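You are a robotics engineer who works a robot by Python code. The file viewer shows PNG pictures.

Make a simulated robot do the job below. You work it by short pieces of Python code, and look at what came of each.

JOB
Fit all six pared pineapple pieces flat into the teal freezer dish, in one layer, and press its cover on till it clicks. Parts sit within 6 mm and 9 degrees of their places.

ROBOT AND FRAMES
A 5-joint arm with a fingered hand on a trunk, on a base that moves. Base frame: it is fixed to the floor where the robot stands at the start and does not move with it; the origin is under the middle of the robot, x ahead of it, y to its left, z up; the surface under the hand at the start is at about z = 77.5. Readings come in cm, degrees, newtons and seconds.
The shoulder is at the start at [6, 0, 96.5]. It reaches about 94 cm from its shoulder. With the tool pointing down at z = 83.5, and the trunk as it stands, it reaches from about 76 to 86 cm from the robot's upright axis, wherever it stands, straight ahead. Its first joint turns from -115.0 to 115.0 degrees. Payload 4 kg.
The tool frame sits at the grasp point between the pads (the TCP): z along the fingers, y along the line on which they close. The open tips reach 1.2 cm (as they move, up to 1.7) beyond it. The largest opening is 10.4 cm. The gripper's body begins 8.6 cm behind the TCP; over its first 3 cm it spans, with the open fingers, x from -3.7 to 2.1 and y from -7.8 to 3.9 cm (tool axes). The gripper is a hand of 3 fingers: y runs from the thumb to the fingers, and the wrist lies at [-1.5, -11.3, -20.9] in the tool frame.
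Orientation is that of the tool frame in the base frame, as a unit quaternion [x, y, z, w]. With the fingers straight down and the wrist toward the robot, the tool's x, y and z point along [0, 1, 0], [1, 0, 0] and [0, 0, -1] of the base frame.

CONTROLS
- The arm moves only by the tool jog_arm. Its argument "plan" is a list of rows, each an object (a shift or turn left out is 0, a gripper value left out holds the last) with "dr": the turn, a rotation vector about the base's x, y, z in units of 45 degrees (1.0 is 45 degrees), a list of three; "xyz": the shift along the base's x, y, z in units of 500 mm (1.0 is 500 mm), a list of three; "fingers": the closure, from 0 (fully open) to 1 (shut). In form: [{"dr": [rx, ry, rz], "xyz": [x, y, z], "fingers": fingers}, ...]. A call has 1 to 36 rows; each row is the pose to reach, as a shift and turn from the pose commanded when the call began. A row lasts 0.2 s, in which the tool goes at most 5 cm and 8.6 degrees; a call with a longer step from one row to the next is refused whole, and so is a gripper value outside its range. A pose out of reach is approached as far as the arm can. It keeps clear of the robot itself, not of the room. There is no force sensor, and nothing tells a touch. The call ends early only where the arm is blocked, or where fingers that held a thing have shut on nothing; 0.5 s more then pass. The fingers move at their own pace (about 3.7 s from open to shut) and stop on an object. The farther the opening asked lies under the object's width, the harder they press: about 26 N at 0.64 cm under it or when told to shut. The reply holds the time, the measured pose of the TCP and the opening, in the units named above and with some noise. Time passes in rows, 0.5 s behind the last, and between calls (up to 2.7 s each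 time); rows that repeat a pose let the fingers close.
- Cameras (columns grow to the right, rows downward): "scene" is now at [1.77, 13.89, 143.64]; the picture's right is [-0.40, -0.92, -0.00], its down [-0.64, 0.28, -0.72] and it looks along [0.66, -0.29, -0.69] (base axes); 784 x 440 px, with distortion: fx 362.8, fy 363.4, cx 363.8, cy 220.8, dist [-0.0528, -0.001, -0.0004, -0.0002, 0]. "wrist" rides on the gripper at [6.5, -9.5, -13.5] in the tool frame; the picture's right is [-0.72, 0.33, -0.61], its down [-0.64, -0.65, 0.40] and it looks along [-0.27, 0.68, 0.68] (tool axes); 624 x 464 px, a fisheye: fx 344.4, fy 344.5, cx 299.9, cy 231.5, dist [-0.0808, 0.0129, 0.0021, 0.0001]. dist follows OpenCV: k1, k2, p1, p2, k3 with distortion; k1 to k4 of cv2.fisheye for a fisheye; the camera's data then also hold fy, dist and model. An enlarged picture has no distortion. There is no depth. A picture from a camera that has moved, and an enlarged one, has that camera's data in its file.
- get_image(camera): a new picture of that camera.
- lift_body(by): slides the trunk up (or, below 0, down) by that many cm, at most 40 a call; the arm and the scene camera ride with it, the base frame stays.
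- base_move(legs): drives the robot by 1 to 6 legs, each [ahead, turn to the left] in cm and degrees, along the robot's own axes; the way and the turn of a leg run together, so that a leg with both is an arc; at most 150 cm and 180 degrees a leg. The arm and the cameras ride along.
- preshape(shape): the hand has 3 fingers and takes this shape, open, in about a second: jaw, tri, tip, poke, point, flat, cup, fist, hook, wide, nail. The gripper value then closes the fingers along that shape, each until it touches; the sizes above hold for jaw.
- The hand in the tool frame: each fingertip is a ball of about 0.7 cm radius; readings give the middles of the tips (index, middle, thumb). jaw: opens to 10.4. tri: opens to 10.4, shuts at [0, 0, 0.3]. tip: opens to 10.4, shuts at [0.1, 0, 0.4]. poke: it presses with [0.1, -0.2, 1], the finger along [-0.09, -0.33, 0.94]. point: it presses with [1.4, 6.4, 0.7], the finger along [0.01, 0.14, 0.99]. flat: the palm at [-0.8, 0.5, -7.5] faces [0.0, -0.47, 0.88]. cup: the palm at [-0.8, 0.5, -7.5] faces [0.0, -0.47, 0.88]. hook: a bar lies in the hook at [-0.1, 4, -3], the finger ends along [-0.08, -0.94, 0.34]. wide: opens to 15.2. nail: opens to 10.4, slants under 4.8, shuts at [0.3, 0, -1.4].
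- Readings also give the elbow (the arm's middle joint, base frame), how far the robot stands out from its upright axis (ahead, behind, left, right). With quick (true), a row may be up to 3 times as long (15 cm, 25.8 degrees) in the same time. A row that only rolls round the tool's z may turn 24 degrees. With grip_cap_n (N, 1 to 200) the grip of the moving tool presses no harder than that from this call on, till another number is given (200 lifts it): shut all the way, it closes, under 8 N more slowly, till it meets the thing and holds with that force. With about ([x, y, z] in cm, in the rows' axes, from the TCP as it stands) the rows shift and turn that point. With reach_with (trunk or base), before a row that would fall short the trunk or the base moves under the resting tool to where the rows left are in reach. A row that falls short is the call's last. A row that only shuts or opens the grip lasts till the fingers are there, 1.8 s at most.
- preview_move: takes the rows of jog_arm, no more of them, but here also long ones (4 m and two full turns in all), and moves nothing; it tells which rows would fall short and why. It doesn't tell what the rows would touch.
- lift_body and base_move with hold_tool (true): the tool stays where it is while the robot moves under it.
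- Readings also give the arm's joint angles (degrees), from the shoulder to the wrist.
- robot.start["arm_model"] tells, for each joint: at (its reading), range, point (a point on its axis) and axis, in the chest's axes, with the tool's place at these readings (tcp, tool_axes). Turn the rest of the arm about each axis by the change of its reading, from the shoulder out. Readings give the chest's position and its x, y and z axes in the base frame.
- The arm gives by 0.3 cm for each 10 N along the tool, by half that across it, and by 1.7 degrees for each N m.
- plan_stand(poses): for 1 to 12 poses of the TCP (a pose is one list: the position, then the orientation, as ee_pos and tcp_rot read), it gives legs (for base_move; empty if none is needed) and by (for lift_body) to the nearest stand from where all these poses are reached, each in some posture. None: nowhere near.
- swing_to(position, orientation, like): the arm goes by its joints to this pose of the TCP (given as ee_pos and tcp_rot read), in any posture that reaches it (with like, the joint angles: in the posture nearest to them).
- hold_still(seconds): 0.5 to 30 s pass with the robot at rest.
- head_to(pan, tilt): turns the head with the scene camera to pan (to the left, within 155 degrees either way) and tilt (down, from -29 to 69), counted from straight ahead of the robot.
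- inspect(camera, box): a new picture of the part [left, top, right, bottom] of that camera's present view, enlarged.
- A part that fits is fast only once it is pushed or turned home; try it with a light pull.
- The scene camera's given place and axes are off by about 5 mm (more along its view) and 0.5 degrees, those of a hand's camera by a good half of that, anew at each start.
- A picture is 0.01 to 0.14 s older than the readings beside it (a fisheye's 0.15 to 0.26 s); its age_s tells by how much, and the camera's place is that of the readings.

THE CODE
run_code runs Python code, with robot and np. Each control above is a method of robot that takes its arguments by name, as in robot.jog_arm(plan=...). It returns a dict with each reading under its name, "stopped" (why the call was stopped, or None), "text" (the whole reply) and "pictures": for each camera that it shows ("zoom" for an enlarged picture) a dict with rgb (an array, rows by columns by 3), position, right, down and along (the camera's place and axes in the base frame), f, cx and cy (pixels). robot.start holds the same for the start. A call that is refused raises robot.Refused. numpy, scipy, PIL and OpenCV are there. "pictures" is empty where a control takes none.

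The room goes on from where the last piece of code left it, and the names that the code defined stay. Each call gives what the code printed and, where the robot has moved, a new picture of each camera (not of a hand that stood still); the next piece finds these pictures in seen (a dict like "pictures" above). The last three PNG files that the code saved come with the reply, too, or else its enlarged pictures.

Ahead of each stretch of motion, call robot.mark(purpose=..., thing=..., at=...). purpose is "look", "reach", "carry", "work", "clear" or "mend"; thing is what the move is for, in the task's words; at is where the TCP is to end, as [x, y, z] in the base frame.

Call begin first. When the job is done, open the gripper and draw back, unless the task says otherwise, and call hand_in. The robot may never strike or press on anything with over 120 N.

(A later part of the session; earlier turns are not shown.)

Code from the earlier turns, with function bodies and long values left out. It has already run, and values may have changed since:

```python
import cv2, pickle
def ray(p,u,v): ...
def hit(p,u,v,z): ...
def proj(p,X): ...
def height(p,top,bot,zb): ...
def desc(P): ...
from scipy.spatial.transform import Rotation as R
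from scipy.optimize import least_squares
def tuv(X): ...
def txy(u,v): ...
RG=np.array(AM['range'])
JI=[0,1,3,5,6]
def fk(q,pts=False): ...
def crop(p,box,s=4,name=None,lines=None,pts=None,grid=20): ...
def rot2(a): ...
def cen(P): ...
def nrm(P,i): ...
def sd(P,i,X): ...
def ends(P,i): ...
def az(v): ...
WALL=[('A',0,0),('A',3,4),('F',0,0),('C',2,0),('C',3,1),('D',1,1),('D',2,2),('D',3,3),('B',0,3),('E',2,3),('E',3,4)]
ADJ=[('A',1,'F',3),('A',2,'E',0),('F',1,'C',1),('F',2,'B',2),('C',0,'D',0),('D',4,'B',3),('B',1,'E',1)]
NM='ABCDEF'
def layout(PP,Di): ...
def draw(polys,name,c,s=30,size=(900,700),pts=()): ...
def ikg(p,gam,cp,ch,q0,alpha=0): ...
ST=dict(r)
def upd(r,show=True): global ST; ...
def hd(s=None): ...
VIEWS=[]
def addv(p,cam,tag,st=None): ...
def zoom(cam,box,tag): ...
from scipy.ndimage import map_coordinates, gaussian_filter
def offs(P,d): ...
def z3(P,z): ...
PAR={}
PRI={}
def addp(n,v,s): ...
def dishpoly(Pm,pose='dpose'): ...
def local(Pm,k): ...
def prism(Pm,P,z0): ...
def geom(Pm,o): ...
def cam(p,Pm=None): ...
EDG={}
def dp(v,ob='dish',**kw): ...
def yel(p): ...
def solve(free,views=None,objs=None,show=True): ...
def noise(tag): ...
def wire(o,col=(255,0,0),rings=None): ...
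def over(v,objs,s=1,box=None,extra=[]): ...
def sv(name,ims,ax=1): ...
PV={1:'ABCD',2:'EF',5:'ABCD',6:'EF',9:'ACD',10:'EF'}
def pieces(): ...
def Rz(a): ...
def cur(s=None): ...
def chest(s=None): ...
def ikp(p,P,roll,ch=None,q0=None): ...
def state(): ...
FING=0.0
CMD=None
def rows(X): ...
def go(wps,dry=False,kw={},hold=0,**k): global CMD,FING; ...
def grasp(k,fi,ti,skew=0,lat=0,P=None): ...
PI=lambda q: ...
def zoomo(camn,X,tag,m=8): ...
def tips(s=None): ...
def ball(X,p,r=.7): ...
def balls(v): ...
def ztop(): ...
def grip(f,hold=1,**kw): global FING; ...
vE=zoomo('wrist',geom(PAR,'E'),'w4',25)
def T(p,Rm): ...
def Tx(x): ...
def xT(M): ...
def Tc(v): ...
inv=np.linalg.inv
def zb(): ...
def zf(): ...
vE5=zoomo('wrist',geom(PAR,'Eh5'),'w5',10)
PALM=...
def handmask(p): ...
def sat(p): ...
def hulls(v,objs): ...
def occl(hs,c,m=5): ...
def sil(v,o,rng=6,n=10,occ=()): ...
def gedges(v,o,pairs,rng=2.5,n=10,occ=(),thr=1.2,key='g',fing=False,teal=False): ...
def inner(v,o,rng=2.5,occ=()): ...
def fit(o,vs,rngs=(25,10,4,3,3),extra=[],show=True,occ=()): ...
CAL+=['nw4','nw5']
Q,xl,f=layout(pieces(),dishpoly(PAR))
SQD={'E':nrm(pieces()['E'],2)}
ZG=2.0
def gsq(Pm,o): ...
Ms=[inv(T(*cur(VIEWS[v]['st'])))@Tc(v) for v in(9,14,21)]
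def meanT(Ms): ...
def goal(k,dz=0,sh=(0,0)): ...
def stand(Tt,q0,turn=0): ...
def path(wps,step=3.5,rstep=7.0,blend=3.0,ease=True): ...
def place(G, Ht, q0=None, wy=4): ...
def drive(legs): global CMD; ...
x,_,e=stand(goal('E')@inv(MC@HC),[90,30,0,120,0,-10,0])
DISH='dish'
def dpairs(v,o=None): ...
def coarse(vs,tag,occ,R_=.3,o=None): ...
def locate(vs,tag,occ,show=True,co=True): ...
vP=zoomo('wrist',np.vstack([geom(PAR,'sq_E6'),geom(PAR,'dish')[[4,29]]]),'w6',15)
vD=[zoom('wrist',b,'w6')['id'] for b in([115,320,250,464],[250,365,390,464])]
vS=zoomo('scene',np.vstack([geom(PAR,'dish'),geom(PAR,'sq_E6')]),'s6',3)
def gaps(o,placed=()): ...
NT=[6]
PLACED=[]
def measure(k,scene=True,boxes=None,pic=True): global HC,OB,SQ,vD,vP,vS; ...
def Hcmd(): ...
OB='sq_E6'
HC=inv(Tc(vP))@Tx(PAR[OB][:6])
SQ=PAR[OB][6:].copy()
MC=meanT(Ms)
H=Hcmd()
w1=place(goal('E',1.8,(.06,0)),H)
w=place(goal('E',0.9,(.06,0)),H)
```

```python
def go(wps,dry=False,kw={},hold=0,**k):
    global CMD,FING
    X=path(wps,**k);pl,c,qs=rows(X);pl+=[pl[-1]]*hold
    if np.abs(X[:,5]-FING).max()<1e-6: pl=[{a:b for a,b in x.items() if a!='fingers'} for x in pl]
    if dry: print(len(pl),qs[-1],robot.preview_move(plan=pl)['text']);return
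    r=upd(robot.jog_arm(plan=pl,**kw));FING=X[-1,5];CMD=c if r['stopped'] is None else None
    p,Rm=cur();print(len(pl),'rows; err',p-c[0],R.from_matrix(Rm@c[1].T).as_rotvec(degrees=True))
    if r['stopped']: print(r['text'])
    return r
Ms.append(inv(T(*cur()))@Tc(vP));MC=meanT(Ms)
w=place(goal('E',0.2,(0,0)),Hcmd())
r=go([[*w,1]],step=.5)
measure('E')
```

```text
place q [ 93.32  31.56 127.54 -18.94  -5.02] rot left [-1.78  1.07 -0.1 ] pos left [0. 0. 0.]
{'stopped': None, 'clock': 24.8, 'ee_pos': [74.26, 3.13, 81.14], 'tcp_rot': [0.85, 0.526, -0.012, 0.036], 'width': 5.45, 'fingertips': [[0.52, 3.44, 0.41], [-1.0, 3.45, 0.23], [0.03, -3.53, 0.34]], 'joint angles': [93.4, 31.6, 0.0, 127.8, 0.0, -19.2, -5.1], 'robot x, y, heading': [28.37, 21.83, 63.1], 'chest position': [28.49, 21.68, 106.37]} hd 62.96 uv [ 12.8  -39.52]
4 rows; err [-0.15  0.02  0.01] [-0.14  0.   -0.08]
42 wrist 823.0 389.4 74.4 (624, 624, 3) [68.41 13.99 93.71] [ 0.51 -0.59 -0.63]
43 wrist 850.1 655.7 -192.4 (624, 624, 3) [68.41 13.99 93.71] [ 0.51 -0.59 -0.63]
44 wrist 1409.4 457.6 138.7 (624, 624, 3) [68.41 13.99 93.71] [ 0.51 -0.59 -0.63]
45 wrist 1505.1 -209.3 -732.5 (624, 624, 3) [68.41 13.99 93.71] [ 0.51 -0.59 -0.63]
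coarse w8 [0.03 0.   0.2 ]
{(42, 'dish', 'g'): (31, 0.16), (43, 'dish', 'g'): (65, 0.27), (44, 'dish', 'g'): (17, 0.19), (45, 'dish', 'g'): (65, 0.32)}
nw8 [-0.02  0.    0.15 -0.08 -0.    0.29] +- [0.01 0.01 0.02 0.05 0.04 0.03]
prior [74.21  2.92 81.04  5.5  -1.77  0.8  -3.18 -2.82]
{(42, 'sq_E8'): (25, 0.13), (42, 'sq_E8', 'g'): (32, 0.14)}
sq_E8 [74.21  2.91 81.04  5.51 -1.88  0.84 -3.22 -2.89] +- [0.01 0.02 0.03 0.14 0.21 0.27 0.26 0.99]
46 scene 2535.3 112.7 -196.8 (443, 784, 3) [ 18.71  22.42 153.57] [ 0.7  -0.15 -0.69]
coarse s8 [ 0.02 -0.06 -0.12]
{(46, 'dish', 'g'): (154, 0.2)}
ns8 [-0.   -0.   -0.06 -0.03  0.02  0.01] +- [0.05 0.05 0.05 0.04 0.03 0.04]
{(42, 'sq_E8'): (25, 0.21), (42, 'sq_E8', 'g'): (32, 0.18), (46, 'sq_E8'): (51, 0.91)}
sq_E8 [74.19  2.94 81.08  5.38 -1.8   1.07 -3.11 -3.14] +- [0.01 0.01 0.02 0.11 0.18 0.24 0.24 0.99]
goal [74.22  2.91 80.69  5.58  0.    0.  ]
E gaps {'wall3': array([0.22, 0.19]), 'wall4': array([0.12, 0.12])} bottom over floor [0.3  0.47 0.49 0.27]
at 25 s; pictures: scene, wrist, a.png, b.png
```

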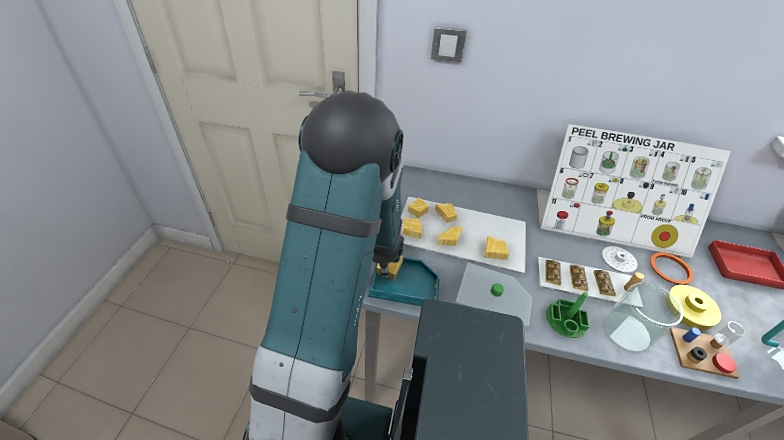

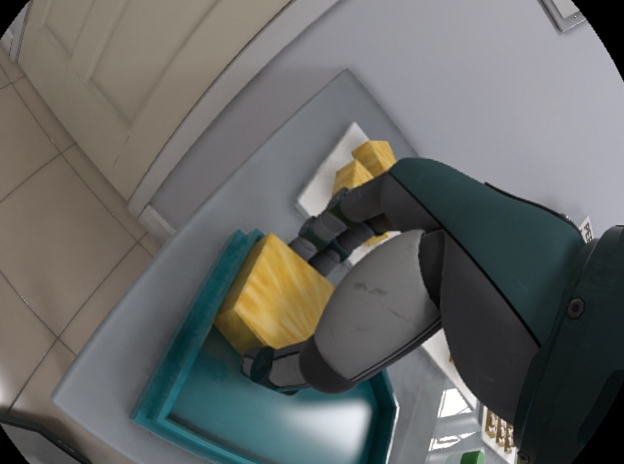

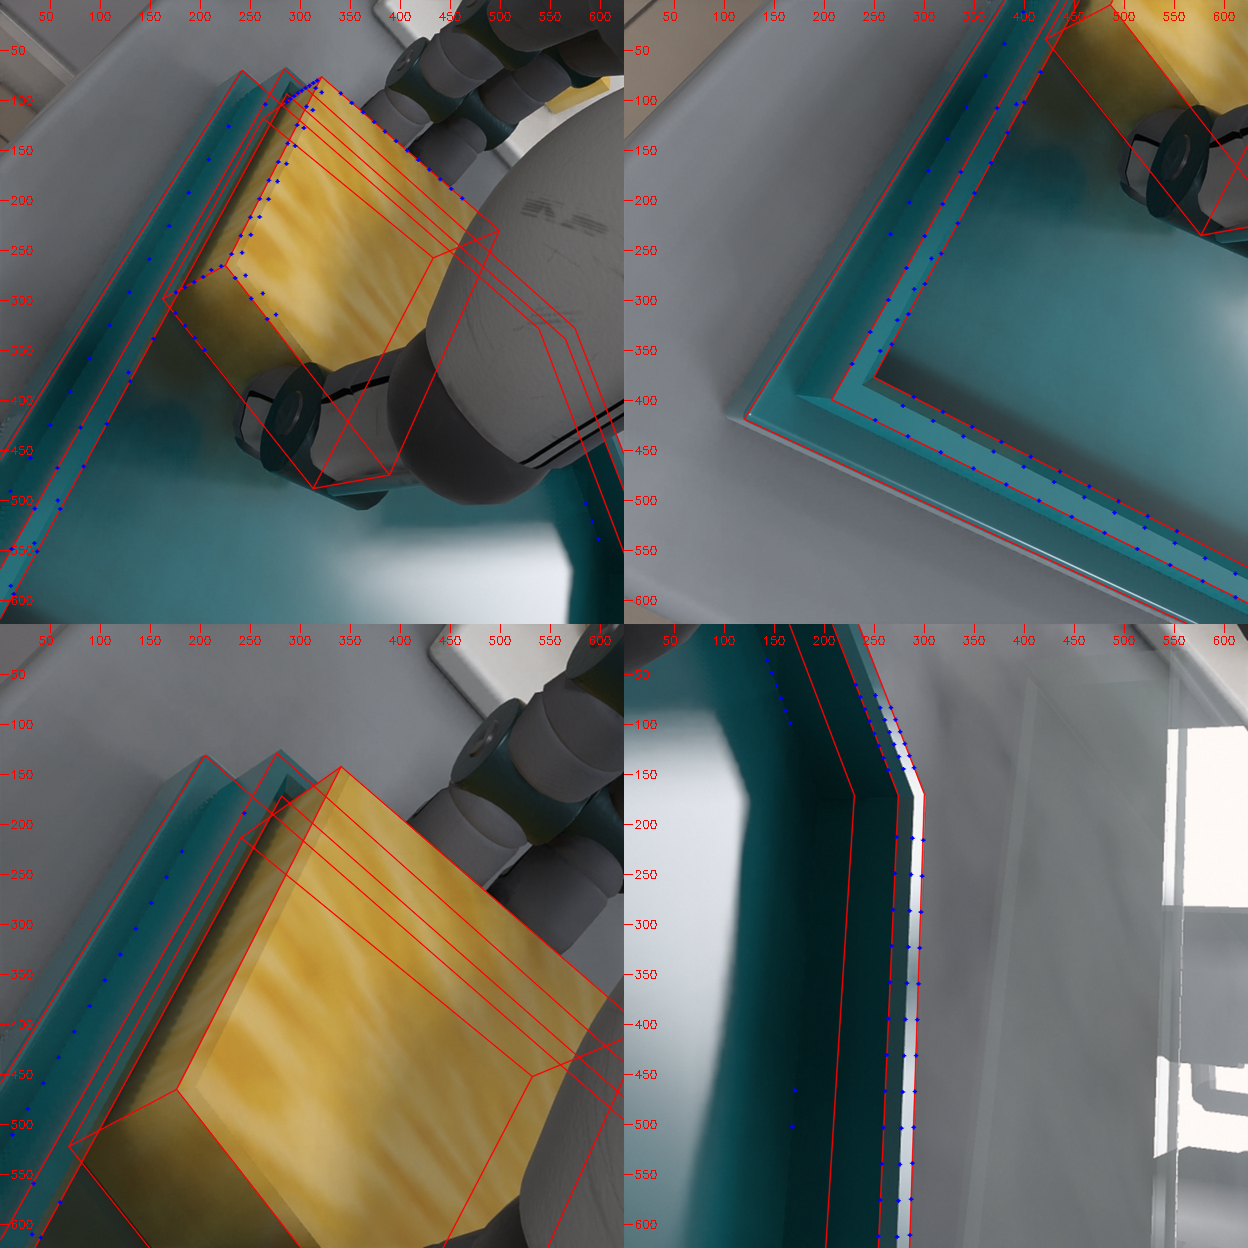

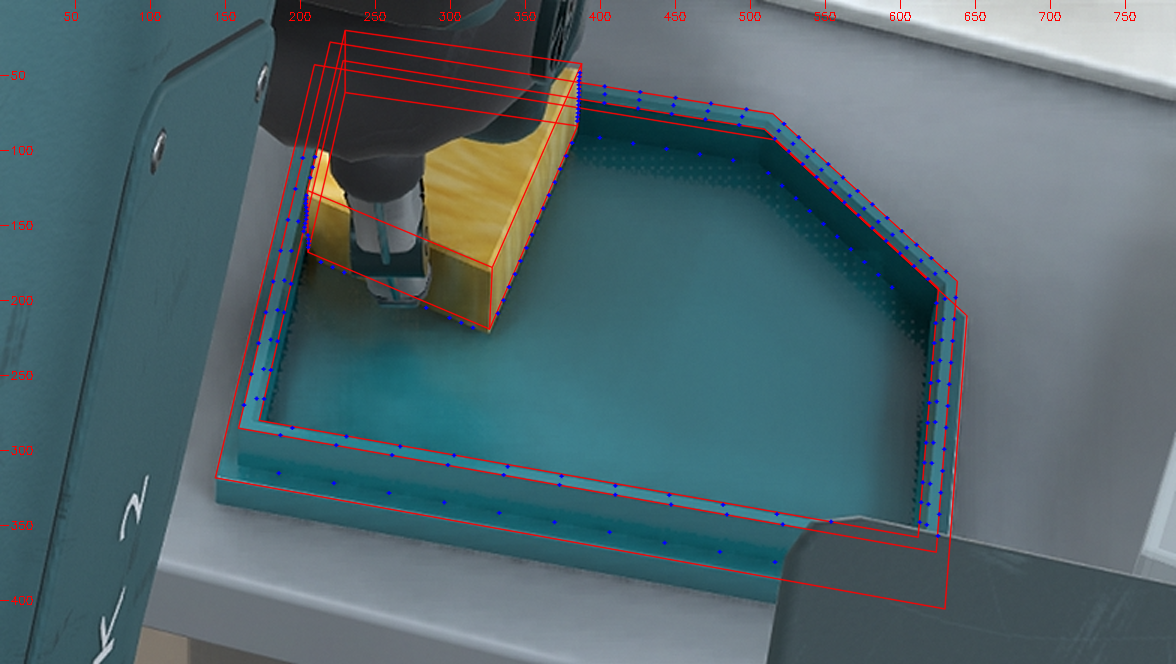

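```python
def dv(u,v,z=0): return np.r_[rot2(PAR['dpose'+DISH[4:]][2])@[u,v],z]
w[:3]+=dv(-.04,.08,-.08)
r=go([[*w,1]],step=.5,ease=False)
robot.mark(purpose='clear',thing='pineapple piece',at=[*w[:2].round(1),87.0])
r=grip(0.28,hold=0)
w[2]+=6;r=go([[*w,0.28]],step=2)
```

```text
{'stopped': None, 'clock': 25.4, 'ee_pos': [74.32, 3.08, 81.17], 'tcp_rot': [0.849, 0.526, -0.011, 0.037], 'width': 5.42, 'fingertips': [[0.52, 3.44, 0.41], [-1.11, 3.49, 0.44], [0.03, -3.53, 0.34]], 'joint angles': [93.4, 31.7, 0.0, 127.6, 0.0, -19.1, -5.1], 'robot x, y, heading': [28.37, 21.83, 63.1], 'chest position': [28.47, 21.68, 106.38]} hd 62.96 uv [ 12.81 -39.54]
2 rows; err [-0.18 -0.03  0.12] [-0.18 -0.15 -0.07]
{'stopped': None, 'clock': 26.4, 'ee_pos': [74.54, 3.15, 81.01], 'tcp_rot': [0.849, 0.526, -0.012, 0.036], 'width': 7.62, 'fingertips': [[0.57, 4.47, 0.39], [-1.13, 4.45, 0.37], [-0.04, -4.63, 0.36]], 'joint angles': [93.4, 31.9, 0.0, 127.5, 0.0, -19.3, -5.1], 'robot x, y, heading': [28.37, 21.83, 63.1], 'chest position': [28.48, 21.68, 106.37]} hd 62.96 uv [ 12.81 -39.53]
{'stopped': None, 'clock': 27.8, 'ee_pos': [74.48, 3.14, 86.9], 'tcp_rot': [0.849, 0.526, -0.012, 0.036], 'width': 7.63, 'fingertips': [[0.57, 4.47, 0.39], [-1.13, 4.45, 0.37], [-0.04, -4.63, 0.36]], 'joint angles': [93.4, 22.3, 0.0, 128.1, 0.0, -10.2, -5.1], 'robot x, y, heading': [28.37, 21.83, 63.1], 'chest position': [28.48, 21.68, 106.37]} hd 62.96 uv [ 12.81 -39.53]
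6 rows; err [-0.02  0.03 -0.15] [-0.15  0.01 -0.08]
at 28 s; pictures: scene, wrist
```

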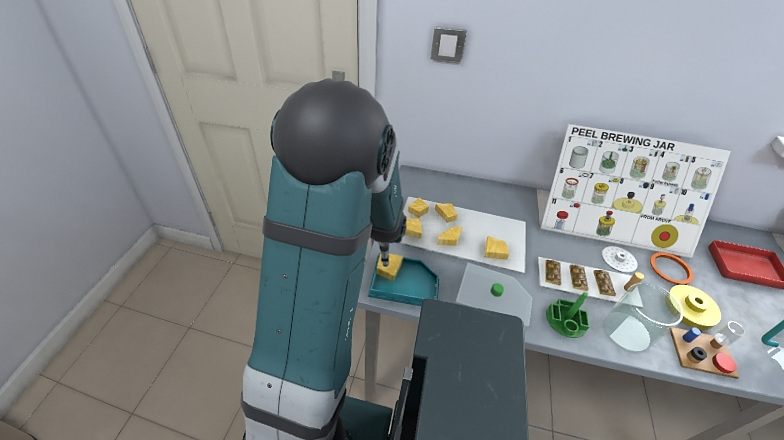

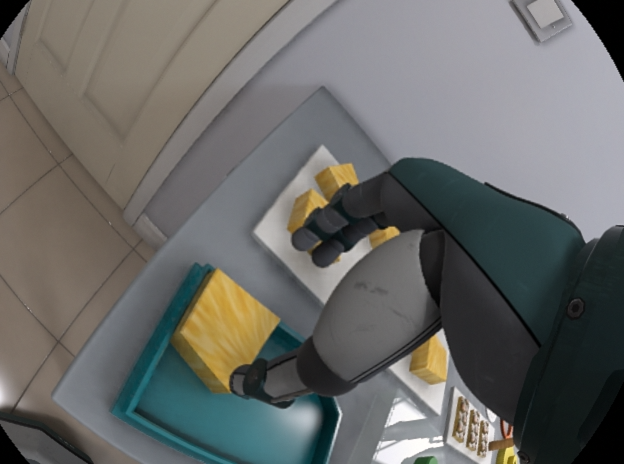

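```python
def dishviews(t):
    p=robot.get_image(camera='wrist')['pictures']['wrist'];p=dict(p,cam='wrist',tag='w'+t);G=geom(PAR,DISH);X=np.vstack([np.linspace(G[i],G[(i+1)%5],30) for i in range(5)]);X=X[(X-p['position'])@p['along']>1];u=proj(cam(p),X)
    u=u[(u[:,0]>5)&(u[:,0]<619)&(u[:,1]>5)&(u[:,1]<460)];u=np.array([c for c in u if cv2.pointPolygonTest(PALM,(float(c[0]),float(c[1])),False)<0],np.float32)
    _,lb,_=cv2.kmeans(u,3,None,(3,30,.1),5,cv2.KMEANS_PP_CENTERS);lb=lb.ravel()
    return [zoom('wrist',b,'w'+t)['id'] for b in [[*np.maximum(u[lb==i].min(0)-14,0),*np.minimum(u[lb==i].max(0)+14,[624,464])] for i in range(3)]]
def zoom(camn,box,tag): return addv(robot.inspect(camera=camn,box=[int(b) for b in box])['pictures']['zoom'],camn,tag)
def check(k,scene=True):
    global vP,vD,vS
    NT[0]+=1;t=str(NT[0]);noise('w'+t);noise('s'+t);i=NM.index(k)
    if k not in PLACED: PLACED.append(k)
    addp(k+'d',xl[3*i:3*i+3],[1,1,10]);occ=[m+'d' for m in PLACED]
    vP=zoomo('wrist',geom(PAR,k+'d'),'w'+t,20);vD=dishviews(t);locate([vP]+vD,'w'+t,occ);vv=[vP]
    if scene: vS=zoomo('scene',np.vstack([geom(PAR,DISH),geom(PAR,k+'d')]),'s'+t,3);locate([vS],'s'+t,occ);vv+=[vS]
    o=f'sq_{k}{t}';addp(o,[*xT(goal(k)),0,0],[1,1,1,10,5,5,.001,.001]);fit(o,vv,rngs=(12,6,4,3,3));gaps(o,[m for m in PLACED if m!=k])
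    PAR[k+'d'][:]=PAR[o][[0,1,3]];fit(k+'d',vv,rngs=(4,3,3));print('goal',xT(goal(k)));gaps(k+'d',PLACED)
    sv('a.png',[np.hstack([over(v,[DISH]+occ) for v in x]) for x in([vP,vD[0]],vD[1:3])],0)
    if scene: sv('b.png',[over(vS,[DISH]+occ,1.5)])
check('E')
for k,fi,ti in(('A',2,0),('F',2,0),('C',2,0),('B',2,0),('D',1,4)):
    c,gam,w_=grasp(k,fi,ti);print(k,tuv(c),'psi',gam+27.85,'w',w_,'goal',tuv(cen(Q[k])),gam+27.85+xl[3*NM.index(k)+2])
print('table corner',tuv(hit(cam(VIEWS[8]),66,269,PAR['zt'][0])))
```

```text
coarse w9 [ 0.    0.05 -0.07]
{(47, 'dish', 'g'): (38, 0.14), (48, 'dish', 'g'): (63, 0.28), (49, 'dish', 'g'): (31, 0.29), (50, 'dish', 'g'): (71, 0.15)}
nw9 [ 0.    0.05 -0.1  -0.01  0.06  0.12] +- [0.01 0.01 0.02 0.05 0.04 0.03]
coarse s9 [-0.03 -0.05 -0.07]
{(51, 'dish', 'g'): (155, 0.16)}
ns9 [ 0.   -0.01 -0.07 -0.03  0.02 -0.  ] +- [0.05 0.05 0.05 0.04 0.03 0.04]
{(47, 'sq_E9'): (48, 0.16), (51, 'sq_E9'): (79, 0.14), (47, 'sq_E9', 'g'): (14, 0.08)}
sq_E9 [74.21  2.96 80.72  4.07 -0.44  0.39 -0.   -0.  ] +- [0.01 0.01 0.01 0.12 0.21 0.21 0.   0.  ]
E gaps {'wall3': array([0.19, 0.03]), 'wall4': array([ 0.11, -0.02])} bottom over floor [ 0.01  0.06  0.05 -0.01]
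{(47, 'Ed'): (48, 0.27), (51, 'Ed'): (79, 0.26), (47, 'Ed', 'g'): (14, 0.11)}
Ed [74.21  2.94  4.25] +- [0.  0.  0.1]
goal [74.22  2.91 80.69  5.58  0.    0.  ]
E gaps {'wall3': array([0.16, 0.02]), 'wall4': array([ 0.1 , -0.02])} bottom over floor [0. 0. 0. 0.]
A [11.67 33.6 ] psi -44.950130857403245 w 4.86220159698235 goal [7.64 4.13] -14.320818280689274
F [34.49 23.1 ] psi -11.883338087766646 w 5.386347438501367 goal [12.67  4.49] -16.02013694902617
C [11.33 25.07] psi 9.99599663061251 w 4.924775388355025 goal [17.93  4.79] 183.4204225450494
B [20.38 33.82] psi 16.4654710563333 w 5.693296006667829 goal [12.83  9.94] 164.0449105872546
D [22.29 24.77] psi 4.600962250075611 w 5.374780657993263 goal [17.17  9.66] -86.4607828442757
table corner [ 1.55 -1.15]
at 28 s; pictures: a.png, b.png
```

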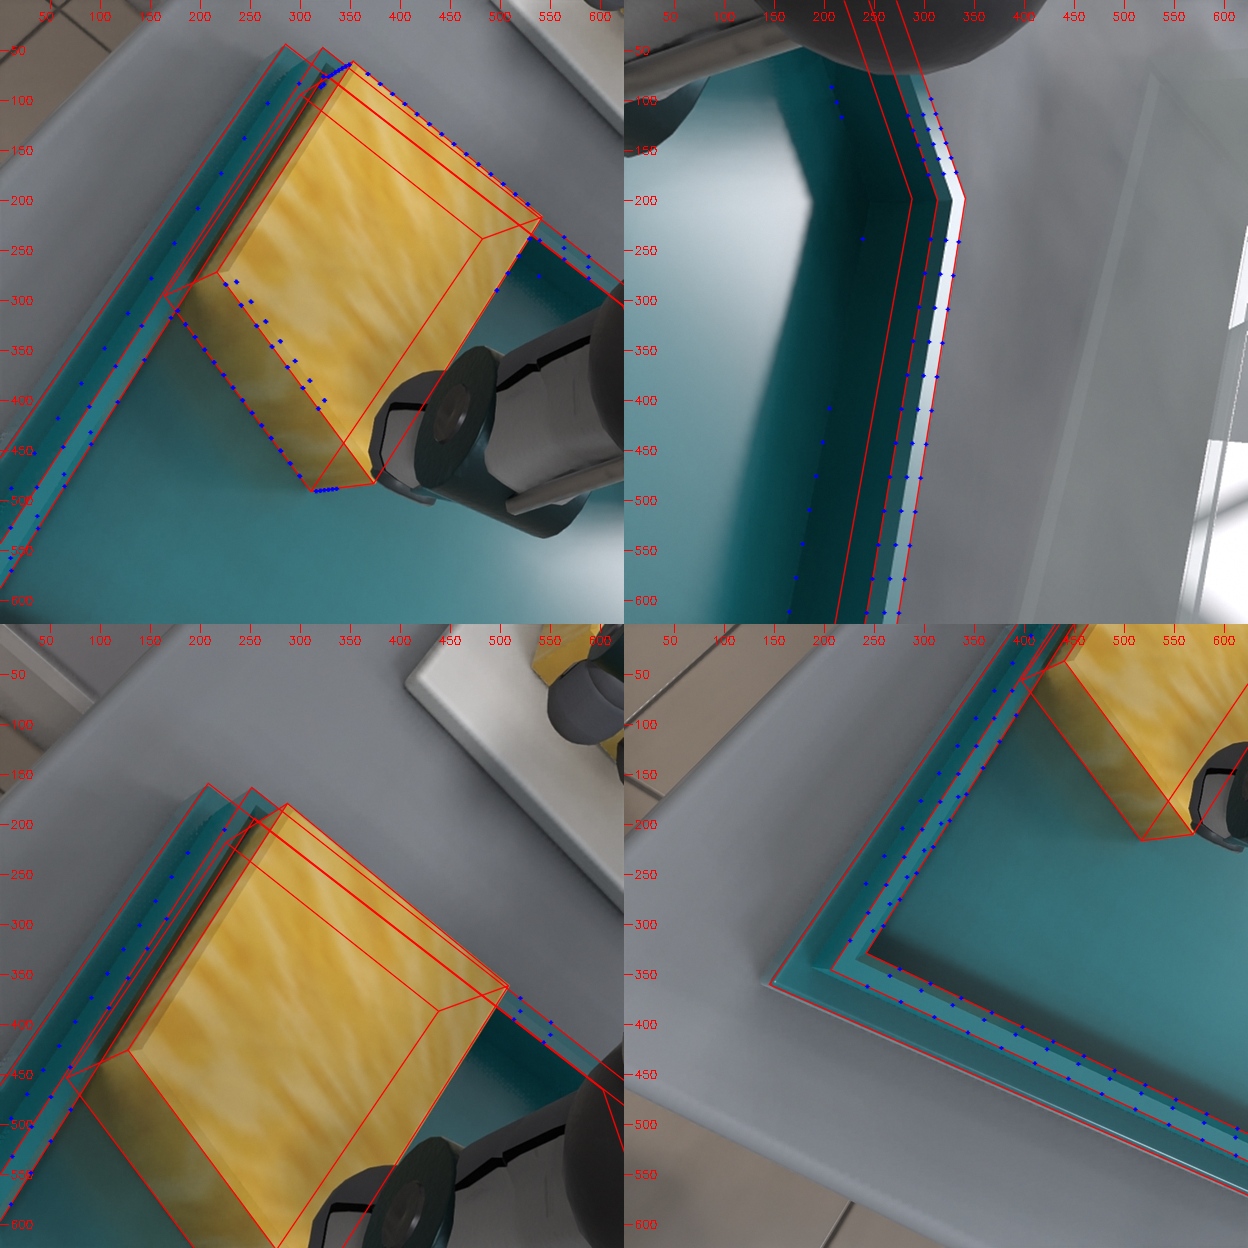

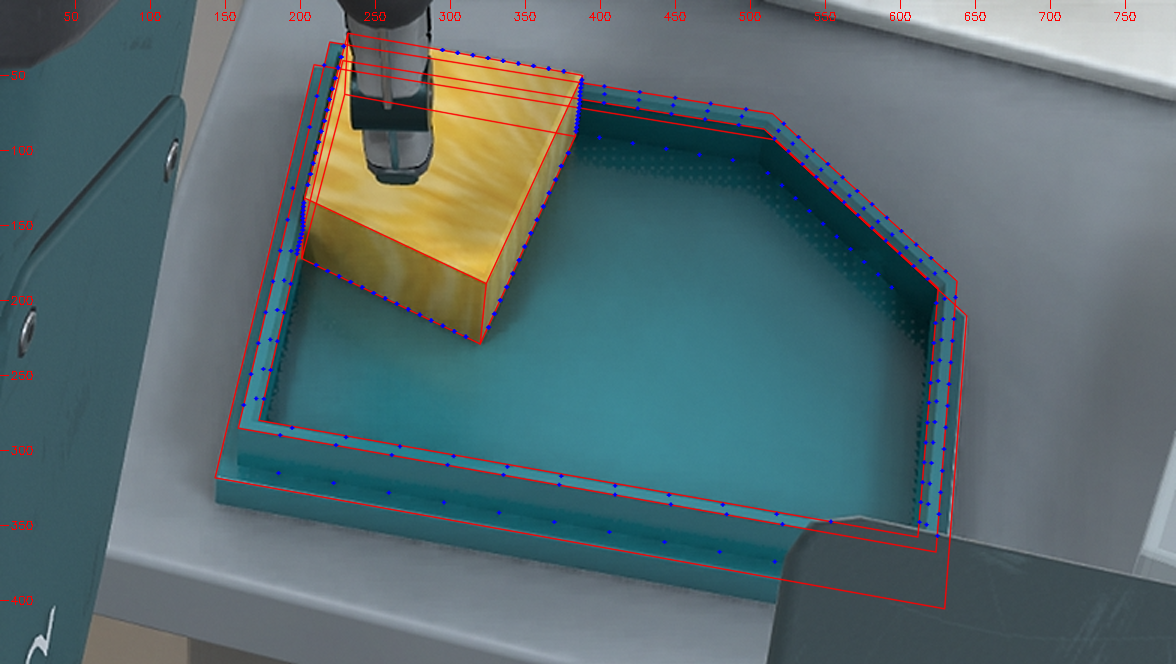

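```python
def contacts(k,fi,ti,c,gam,w_):
    P=pieces()[k];y=rot2(gam)@[1,0];x=rot2(90)@y;o=[]
    for X,i in((c+y*(w_/2+.7)+.6*x,fi),(c+y*(w_/2+.7)-1.1*x,fi),(c-y*(w_/2+.7),ti)):
        a,b=ends(P,i);L=np.linalg.norm(b-a);s=(X-a)@(b-a)/L;o.append((round(s,2),round(L-s,2)))
    print('contact room',np.array(o).tolist())
def fopen(w_): return float(np.clip(1-(w_+1.7)/10.4,0,1))
def hover(k,fi,ti,skew,lat,df,dt,q0=None,via=None,up=4.0,dry=False):
    global GP
    c,gam,w_=grasp(k,fi,ti,skew,lat);contacts(k,fi,ti,c,gam,w_);al=np.degrees(np.arctan((dt-df+.1)/(w_+1)))
    tgt=np.r_[c,ztop()-(df+dt)/2+.35];q,Rt,e=ikg(tgt,gam,*chest(),q0 or [90,55,0,70,0,15,0],alpha=al);print('grasp',tgt,q[JI],e,'tool z',Rt[:,2],'w',w_)
    GP=dict(k=k,w=np.r_[tgt,PI(q),q[6]],f=fopen(w_),gam=gam);SQD[k]=rot2(gam)@[1,0];a=GP['w']
    return go((via or [])+[[a[0],a[1],max(a[2]+up+1.5,86),a[3],a[4],GP['f']],[a[0],a[1],a[2]+up,a[3],a[4],GP['f']]],dry=dry)
c,gam,w_=grasp('A',2,0,6,0);contacts('A',2,0,c,gam,w_)
robot.mark(purpose='reach',thing='pineapple piece',at=[*c.round(1),80.8])
drive([[35,-20]])
hover('A',2,0,6,0.1,.38,.6,dry=True)
```

```text
contact room [[2.91, 1.95], [1.22, 3.64], [1.38, 2.52]]
{'stopped': None, 'clock': 30.1, 'ee_pos': [86.13, 16.03, 86.99], 'tcp_rot': [0.928, 0.372, -0.016, 0.033], 'width': 7.63, 'fingertips': [[0.57, 4.47, 0.39], [-1.13, 4.45, 0.37], [-0.04, -4.63, 0.36]], 'joint angles': [93.4, 22.3, 0.0, 128.1, 0.0, -10.3, -5.1], 'robot x, y, heading': [49.53, 49.09, 43.1], 'chest position': [49.3, 49.4, 106.35]} hd 43.0 uv [-21.43 -34.07]
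contact room [[3.01, 1.85], [1.32, 3.54], [1.28, 2.62]]
grasp [ 93.75 -11.48  80.82] [102.86  64.09  60.4   15.01   8.69] 6.952422637596101e-09 tool z [ 0.11 -0.01 -0.99] w 4.792947166311256
12 [102.86  60.04   0.    61.29   0.    18.17   8.69] every row is in reach
fingertips at the last pose, as now bent (base frame): [[96.1, -15.3, 84.7], [94.5, -16.0, 84.6], [92.0, -7.2, 84.3]]
at 30 s; pictures: scene, wrist
```

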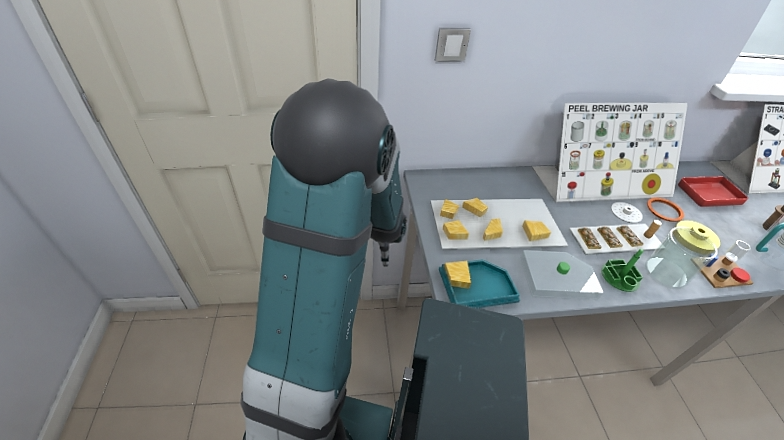

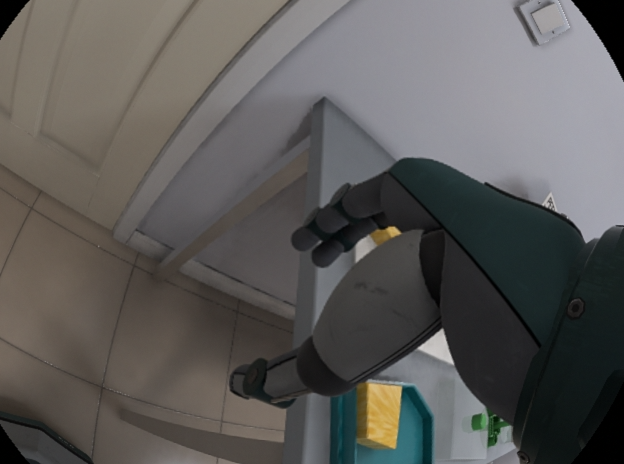

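```python
noise('s10');NT[0]=10
vc10=zoom('scene',[518,243,608,300],'s10')['id'];vp10=zoom('scene',[435,192,510,245],'s10')['id'];vd10=zoom('scene',[435,255,525,312],'s10')['id']
r=hover('A',2,0,6,-0.1,.38,.6)
def look(ks,tag=None,pic=True):
    NT[0]+=1;t='w'+str(NT[0]);noise(t);vs={k:zoomo('wrist',geom(PAR,k),t,12) for k in ks}
    for rng in(20,8,3,3):
        for k,v in vs.items():
            sil(v,k,rng)
            if rng==3: inner(v,k)
        solve(['n'+t],views=list(vs.values()),show=False)
    solve(['n'+t],views=list(vs.values()));PV.update({v:k for k,v in vs.items()});CAL.append('n'+t)
    v=vs[ks[0]];M=inv(T(*cur()))@Tc(v);print('mount',xT(M),'mean',xT(MC))
    if pic: sv('a.png',[over(v,[k],extra=balls(v)) for k,v in vs.items()])
    return v
v=look('AC');print('tool by camera - cmd',(Tc(v)@inv(MC))[:3,3]-CMD[0])
sv('b.png',[VIEWS[vc10]['rgb'],over(vp10,'ABCD')],0)
```

```text
contact room [[2.81, 2.05], [1.12, 3.74], [1.48, 2.42]]
grasp [ 93.57 -11.57  80.82] [103.    64.05  60.49  14.94   8.51] 7.998190554303619e-09 tool z [ 0.11 -0.01 -0.99] w 4.730126755193854
{'stopped': None, 'clock': 32.9, 'ee_pos': [93.53, -11.62, 84.8], 'tcp_rot': [0.978, 0.204, 0.052, 0.016], 'width': 6.65, 'fingertips': [[0.58, 4.04, 0.48], [-1.12, 4.05, 0.29], [0.0, -4.07, 0.34]], 'joint angles': [102.9, 59.7, 0.0, 62.1, 0.0, 17.8, 8.3], 'robot x, y, heading': [49.51, 49.08, 43.0], 'chest position': [49.32, 49.4, 106.35]} hd 42.95 uv [-21.44 -34.05]
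12 rows; err [-0.04 -0.05 -0.02] [0.15 0.14 0.22]
{(55, 'A'): (39, 0.16), (56, 'C'): (26, 0.18), (55, 'A', 'g'): (29, 0.06), (56, 'C', 'g'): (19, 0.18)}
nw11 [-0.03 -0.01  0.06  0.05  0.05  0.11] +- [0.02 0.02 0.01 0.05 0.04 0.03]
mount [  6.5   -9.38 -13.45 153.31 -43.31 -21.83] mean [  6.6   -9.3  -13.41 153.23 -43.27 -21.73]
tool by camera - cmd [-0.18 -0.04  0.02]
at 33 s; pictures: scene, wrist, a.png, b.png
```

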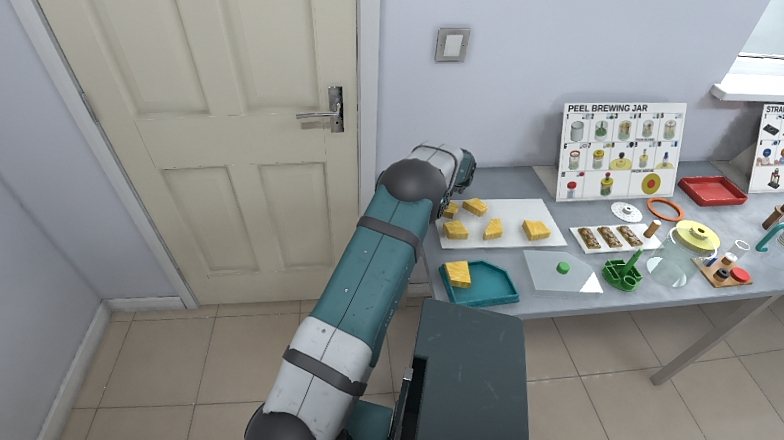

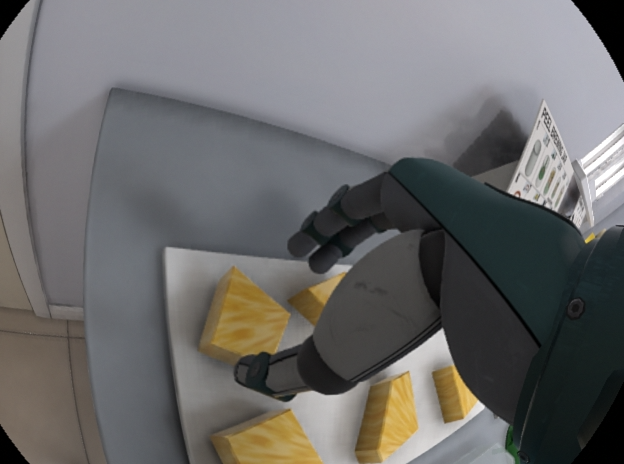

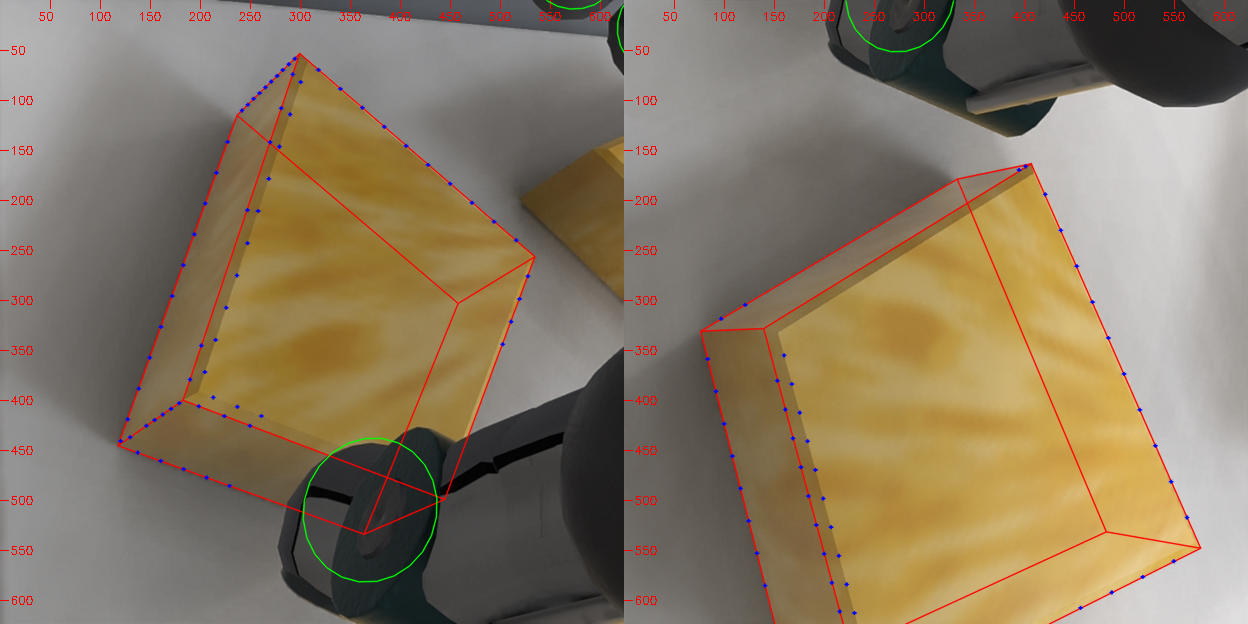

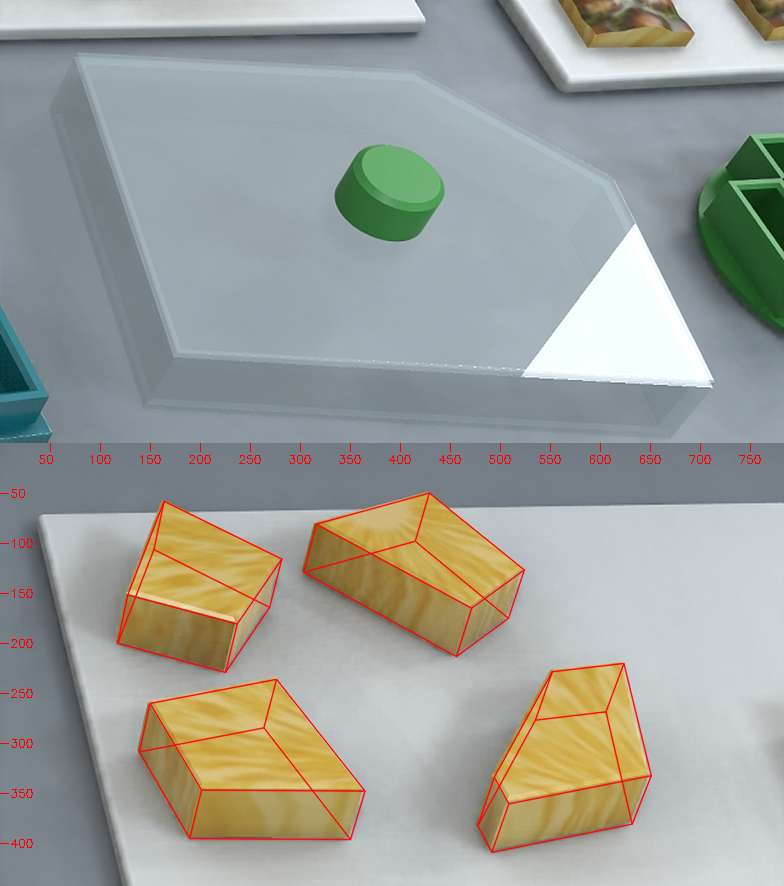

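```python
def room():
    a=GP['w'];q,Rt,e=ikp(a[:3],a[3],a[4]);tp=np.array(ST['fingertips'])@Rt.T+a[:3]
    o={k:np.array([-cv2.pointPolygonTest(pieces()[k].astype(np.float32),(float(t[0]),float(t[1])),True)-.7 for t in tp]) for k in NM if k not in PLACED}
    print('room',{k:x for k,x in o.items() if x.min()<3},'depth',ztop()-tp[:,2]);return min(x.min() for x in o.values())
def gripped(k,others):
    global HC,SQ,OB,vP
    NT[0]+=1;t='w'+str(NT[0]);noise(t);vs={m:zoomo('wrist',geom(PAR,m),t,12) for m in others}
    for rng in(20,8,3) if others else ():
        for m,v in vs.items(): sil(v,m,rng)
        solve(['n'+t],views=list(vs.values()),show=rng==3)
    vP=zoomo('wrist',geom(PAR,k),t,20);OB=f'sq_{k}{NT[0]}';best=None
    for y0 in(0,5,-5,10,-10):
        addp(OB,[*cen(pieces()[k]),zb()+ZG,y0,0,0,-2.5,0],[1,1,.01 if others else .06,10,.3,.3,2,4]);fit(OB,[vP],rngs=(25,12,6,4,3,3),show=False)
        U=proj(cam(VIEWS[vP]),geom(PAR,OB));sc=0
        for kk,e in EDG.items():
            if kk[:2]==(vP,OB):
                a=U[e[:,0].astype(int)];d=U[e[:,1].astype(int)]-a;w=e[:,2:4]-a;sc+=(np.abs(w[:,0]*d[:,1]-w[:,1]*d[:,0])/np.linalg.norm(d,axis=1)<.4).sum()
        if best is None or sc>best[0]: best=(sc,PAR[OB].copy())
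    PAR[OB][:]=best[1];PRI[OB][0][3]=best[1][3];fit(OB,[vP],rngs=(4,3,3));print('was at',cen(pieces()[k]))
    HC=inv(Tc(vP))@Tx(PAR[OB][:6]);SQ=PAR[OB][6:].copy();print('in tool',xT(MC@HC),'tip depth',PAR['pc'][0]-ZG-(inv(MC@HC)@np.c_[ST['fingertips'],np.ones(3)].T)[2])
    sv('a.png',[over(vP,[OB],extra=balls(vP))]+[over(v,[m]) for m,v in vs.items()])
if room()>.4:
    a=GP['w'].copy();a[:3]-=.6*((Tc(v)@inv(MC))[:3,3]-CMD[0]);GP['a']=a
    r=go([[*a,GP['f']]],step=1.5,ease=False);r=grip(1.0,grip_cap_n=8)
    gripped('A','CD')
```

```text
room {'A': array([0.9 , 1.08, 0.95]), 'B': array([2.37, 0.72, 8.32]), 'C': array([8.59, 7.78, 2.48])} depth [0.34 0.31 0.7 ]
{'stopped': None, 'clock': 34.1, 'ee_pos': [93.59, -11.48, 80.74], 'tcp_rot': [0.978, 0.204, 0.051, 0.016], 'width': 6.65, 'fingertips': [[0.58, 4.04, 0.48], [-1.12, 4.05, 0.29], [0.0, -4.07, 0.34]], 'joint angles': [102.9, 63.9, 0.0, 60.8, 0.0, 14.9, 8.3], 'robot x, y, heading': [49.51, 49.08, 43.0], 'chest position': [49.33, 49.39, 106.36]} hd 42.95 uv [-21.43 -34.04]
4 rows; err [-0.09  0.07 -0.06] [0.12 0.25 0.15]
{'stopped': None, 'clock': 35.9, 'ee_pos': [93.58, -11.48, 80.75], 'tcp_rot': [0.978, 0.203, 0.052, 0.017], 'width': 4.24, 'fingertips': [[0.55, 2.74, 0.45], [-1.09, 2.6, 0.39], [-0.01, -2.99, 0.29]], 'joint angles': [102.9, 63.9, 0.0, 60.9, 0.0, 14.8, 8.3], 'robot x, y, heading': [49.51, 49.08, 43.0], 'chest position': [49.32, 49.4, 106.35]} hd 42.95 uv [-21.44 -34.05]
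{(57, 'C'): (20, 0.16), (58, 'D'): (36, 0.19)}
nw12 [-0.06  0.   -0.05 -0.    0.04 -0.01] +- [0.02 0.01 0.02 0.05 0.05 0.04]
{(59, 'sq_A12'): (43, 0.04), (59, 'sq_A12', 'g'): (20, 0.11)}
sq_A12 [ 93.61 -11.48  80.42   0.46   0.13  -0.05  -3.39   0.78] +- [0.   0.01 0.01 0.13 0.22 0.16 0.29 2.69]
was at [ 93.72 -11.66]
in tool [  0.2   -0.09   0.33 157.17  -3.21 174.63] tip depth [0.47 0.57 0.68]
at 36 s; pictures: scene, wrist, a.png
```

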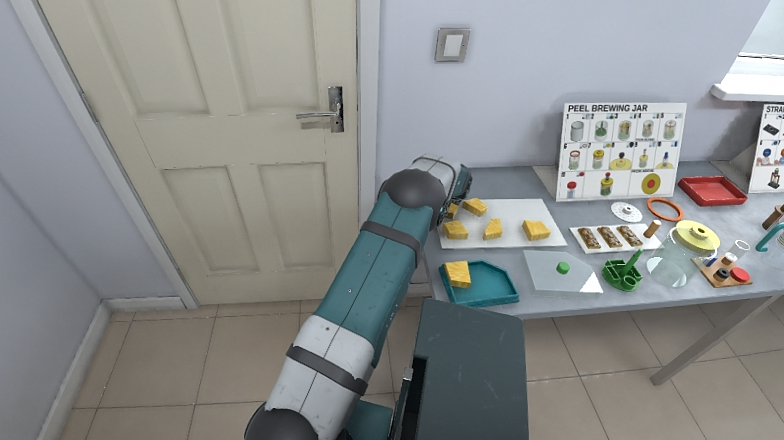

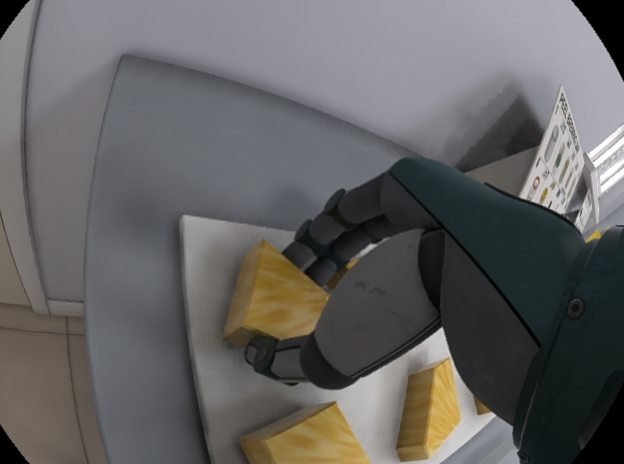

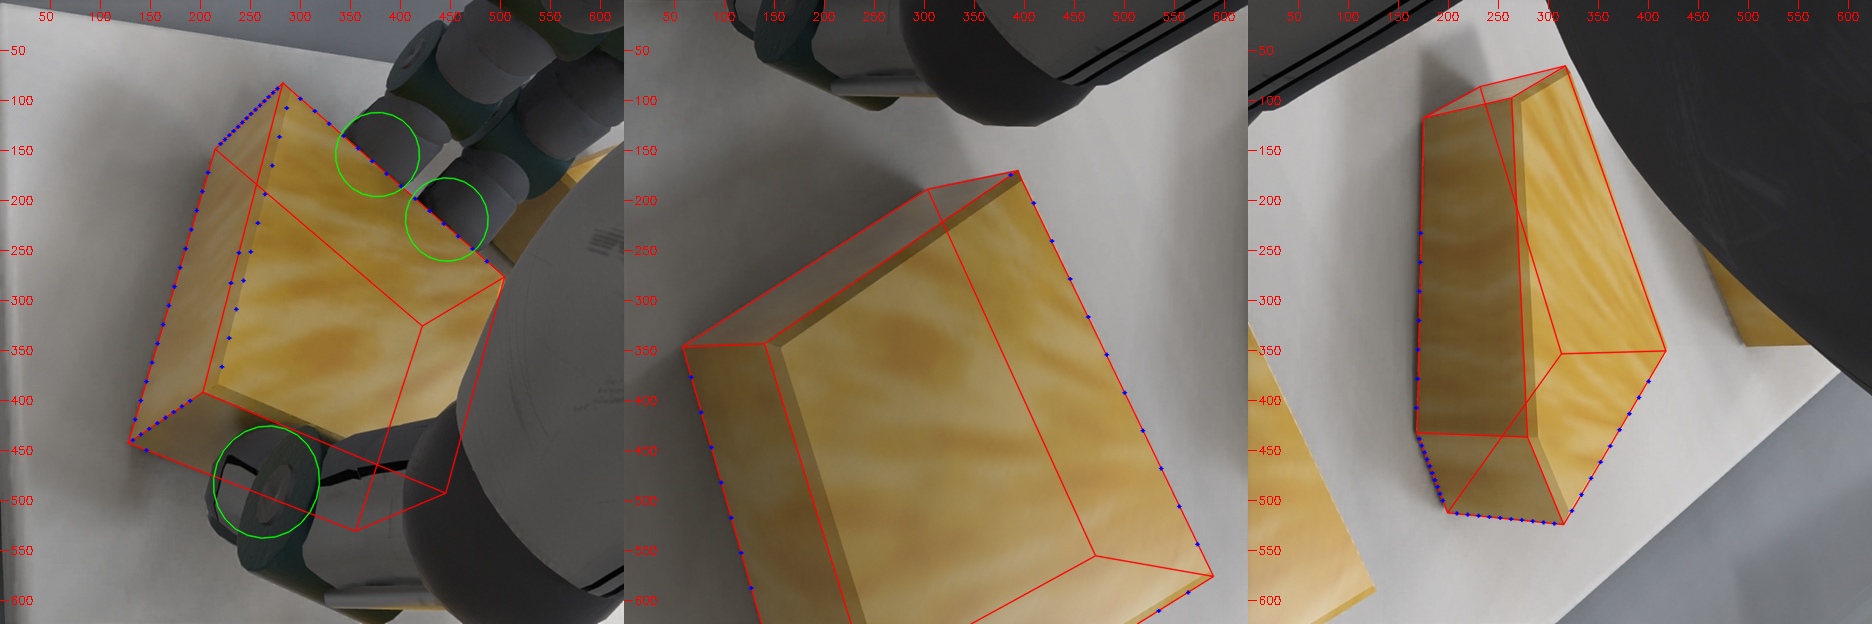

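```python
def inhand(k):
    global HC,SQ,OB,vP
    NT[0]+=1;t='w'+str(NT[0]);noise(t);OB=f'sq_{k}{NT[0]}';addp(OB,[*xT(T(*cur())@MC@HC),*SQ],1);vP=zoomo('wrist',geom(PAR,OB),t,20)
    addp(OB,[*xT(Tc(vP)@HC),*SQ],[.04,.04,.04,2,2,2,.3,1]);print('prior',PAR[OB]);fit(OB,[vP],rngs=(15,8,4,3,3))
    HC=inv(Tc(vP))@Tx(PAR[OB][:6]);SQ=PAR[OB][6:].copy();sv('a.png',[over(vP,[OB])])
robot.mark(purpose='carry',thing='pineapple piece',at=[*cen(Q['A']).round(1),82.4])
a=GP['a'].copy();a[2]+=5.5;r=go([[*a,1]],step=1.5);inhand('A')
for tn in(10,20,25):print(tn,stand(goal('A')@inv(MC@HC),[90,30,0,120,0,-10,0],tn))
```

```text
{'stopped': None, 'clock': 37.5, 'ee_pos': [93.66, -11.46, 86.24], 'tcp_rot': [0.978, 0.203, 0.052, 0.017], 'width': 4.22, 'fingertips': [[0.54, 2.72, 0.39], [-1.09, 2.65, 0.32], [-0.01, -2.99, 0.29]], 'joint angles': [102.8, 58.4, 0.0, 61.9, 0.0, 19.3, 8.4], 'robot x, y, heading': [49.51, 49.08, 43.0], 'chest position': [49.32, 49.4, 106.35]} hd 42.95 uv [-21.44 -34.05]
7 rows; err [-0.02  0.09 -0.06] [0.04 0.11 0.03]
prior [ 93.71 -11.44  85.99   0.6    0.19  -0.01  -3.39   0.78]
{(60, 'sq_A13'): (42, 0.06), (60, 'sq_A13', 'g'): (23, 0.08)}
sq_A13 [ 93.66 -11.38  85.95  -0.18  -0.25   0.57  -3.32   0.85] +- [0.   0.02 0.03 0.1  0.32 0.23 0.25 0.97]
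10 (array([ 81.25,  29.8 , 133.51, -23.73,   9.39, -38.15]), array([ 15.49, -43.4 ]), np.float64(1.8332002582610585e-12))
20 (array([ 91.25,  28.1 , 137.76, -26.29,   9.39, -37.7 ]), array([ 15.59, -40.05]), np.float64(3.851141627819743e-12))
25 (array([ 96.26,  27.32, 139.81, -27.55,   9.39, -37.55]), array([ 15.56, -38.4 ]), np.float64(5.157119176146807e-11))
at 38 s; pictures: scene, wrist, a.png
```

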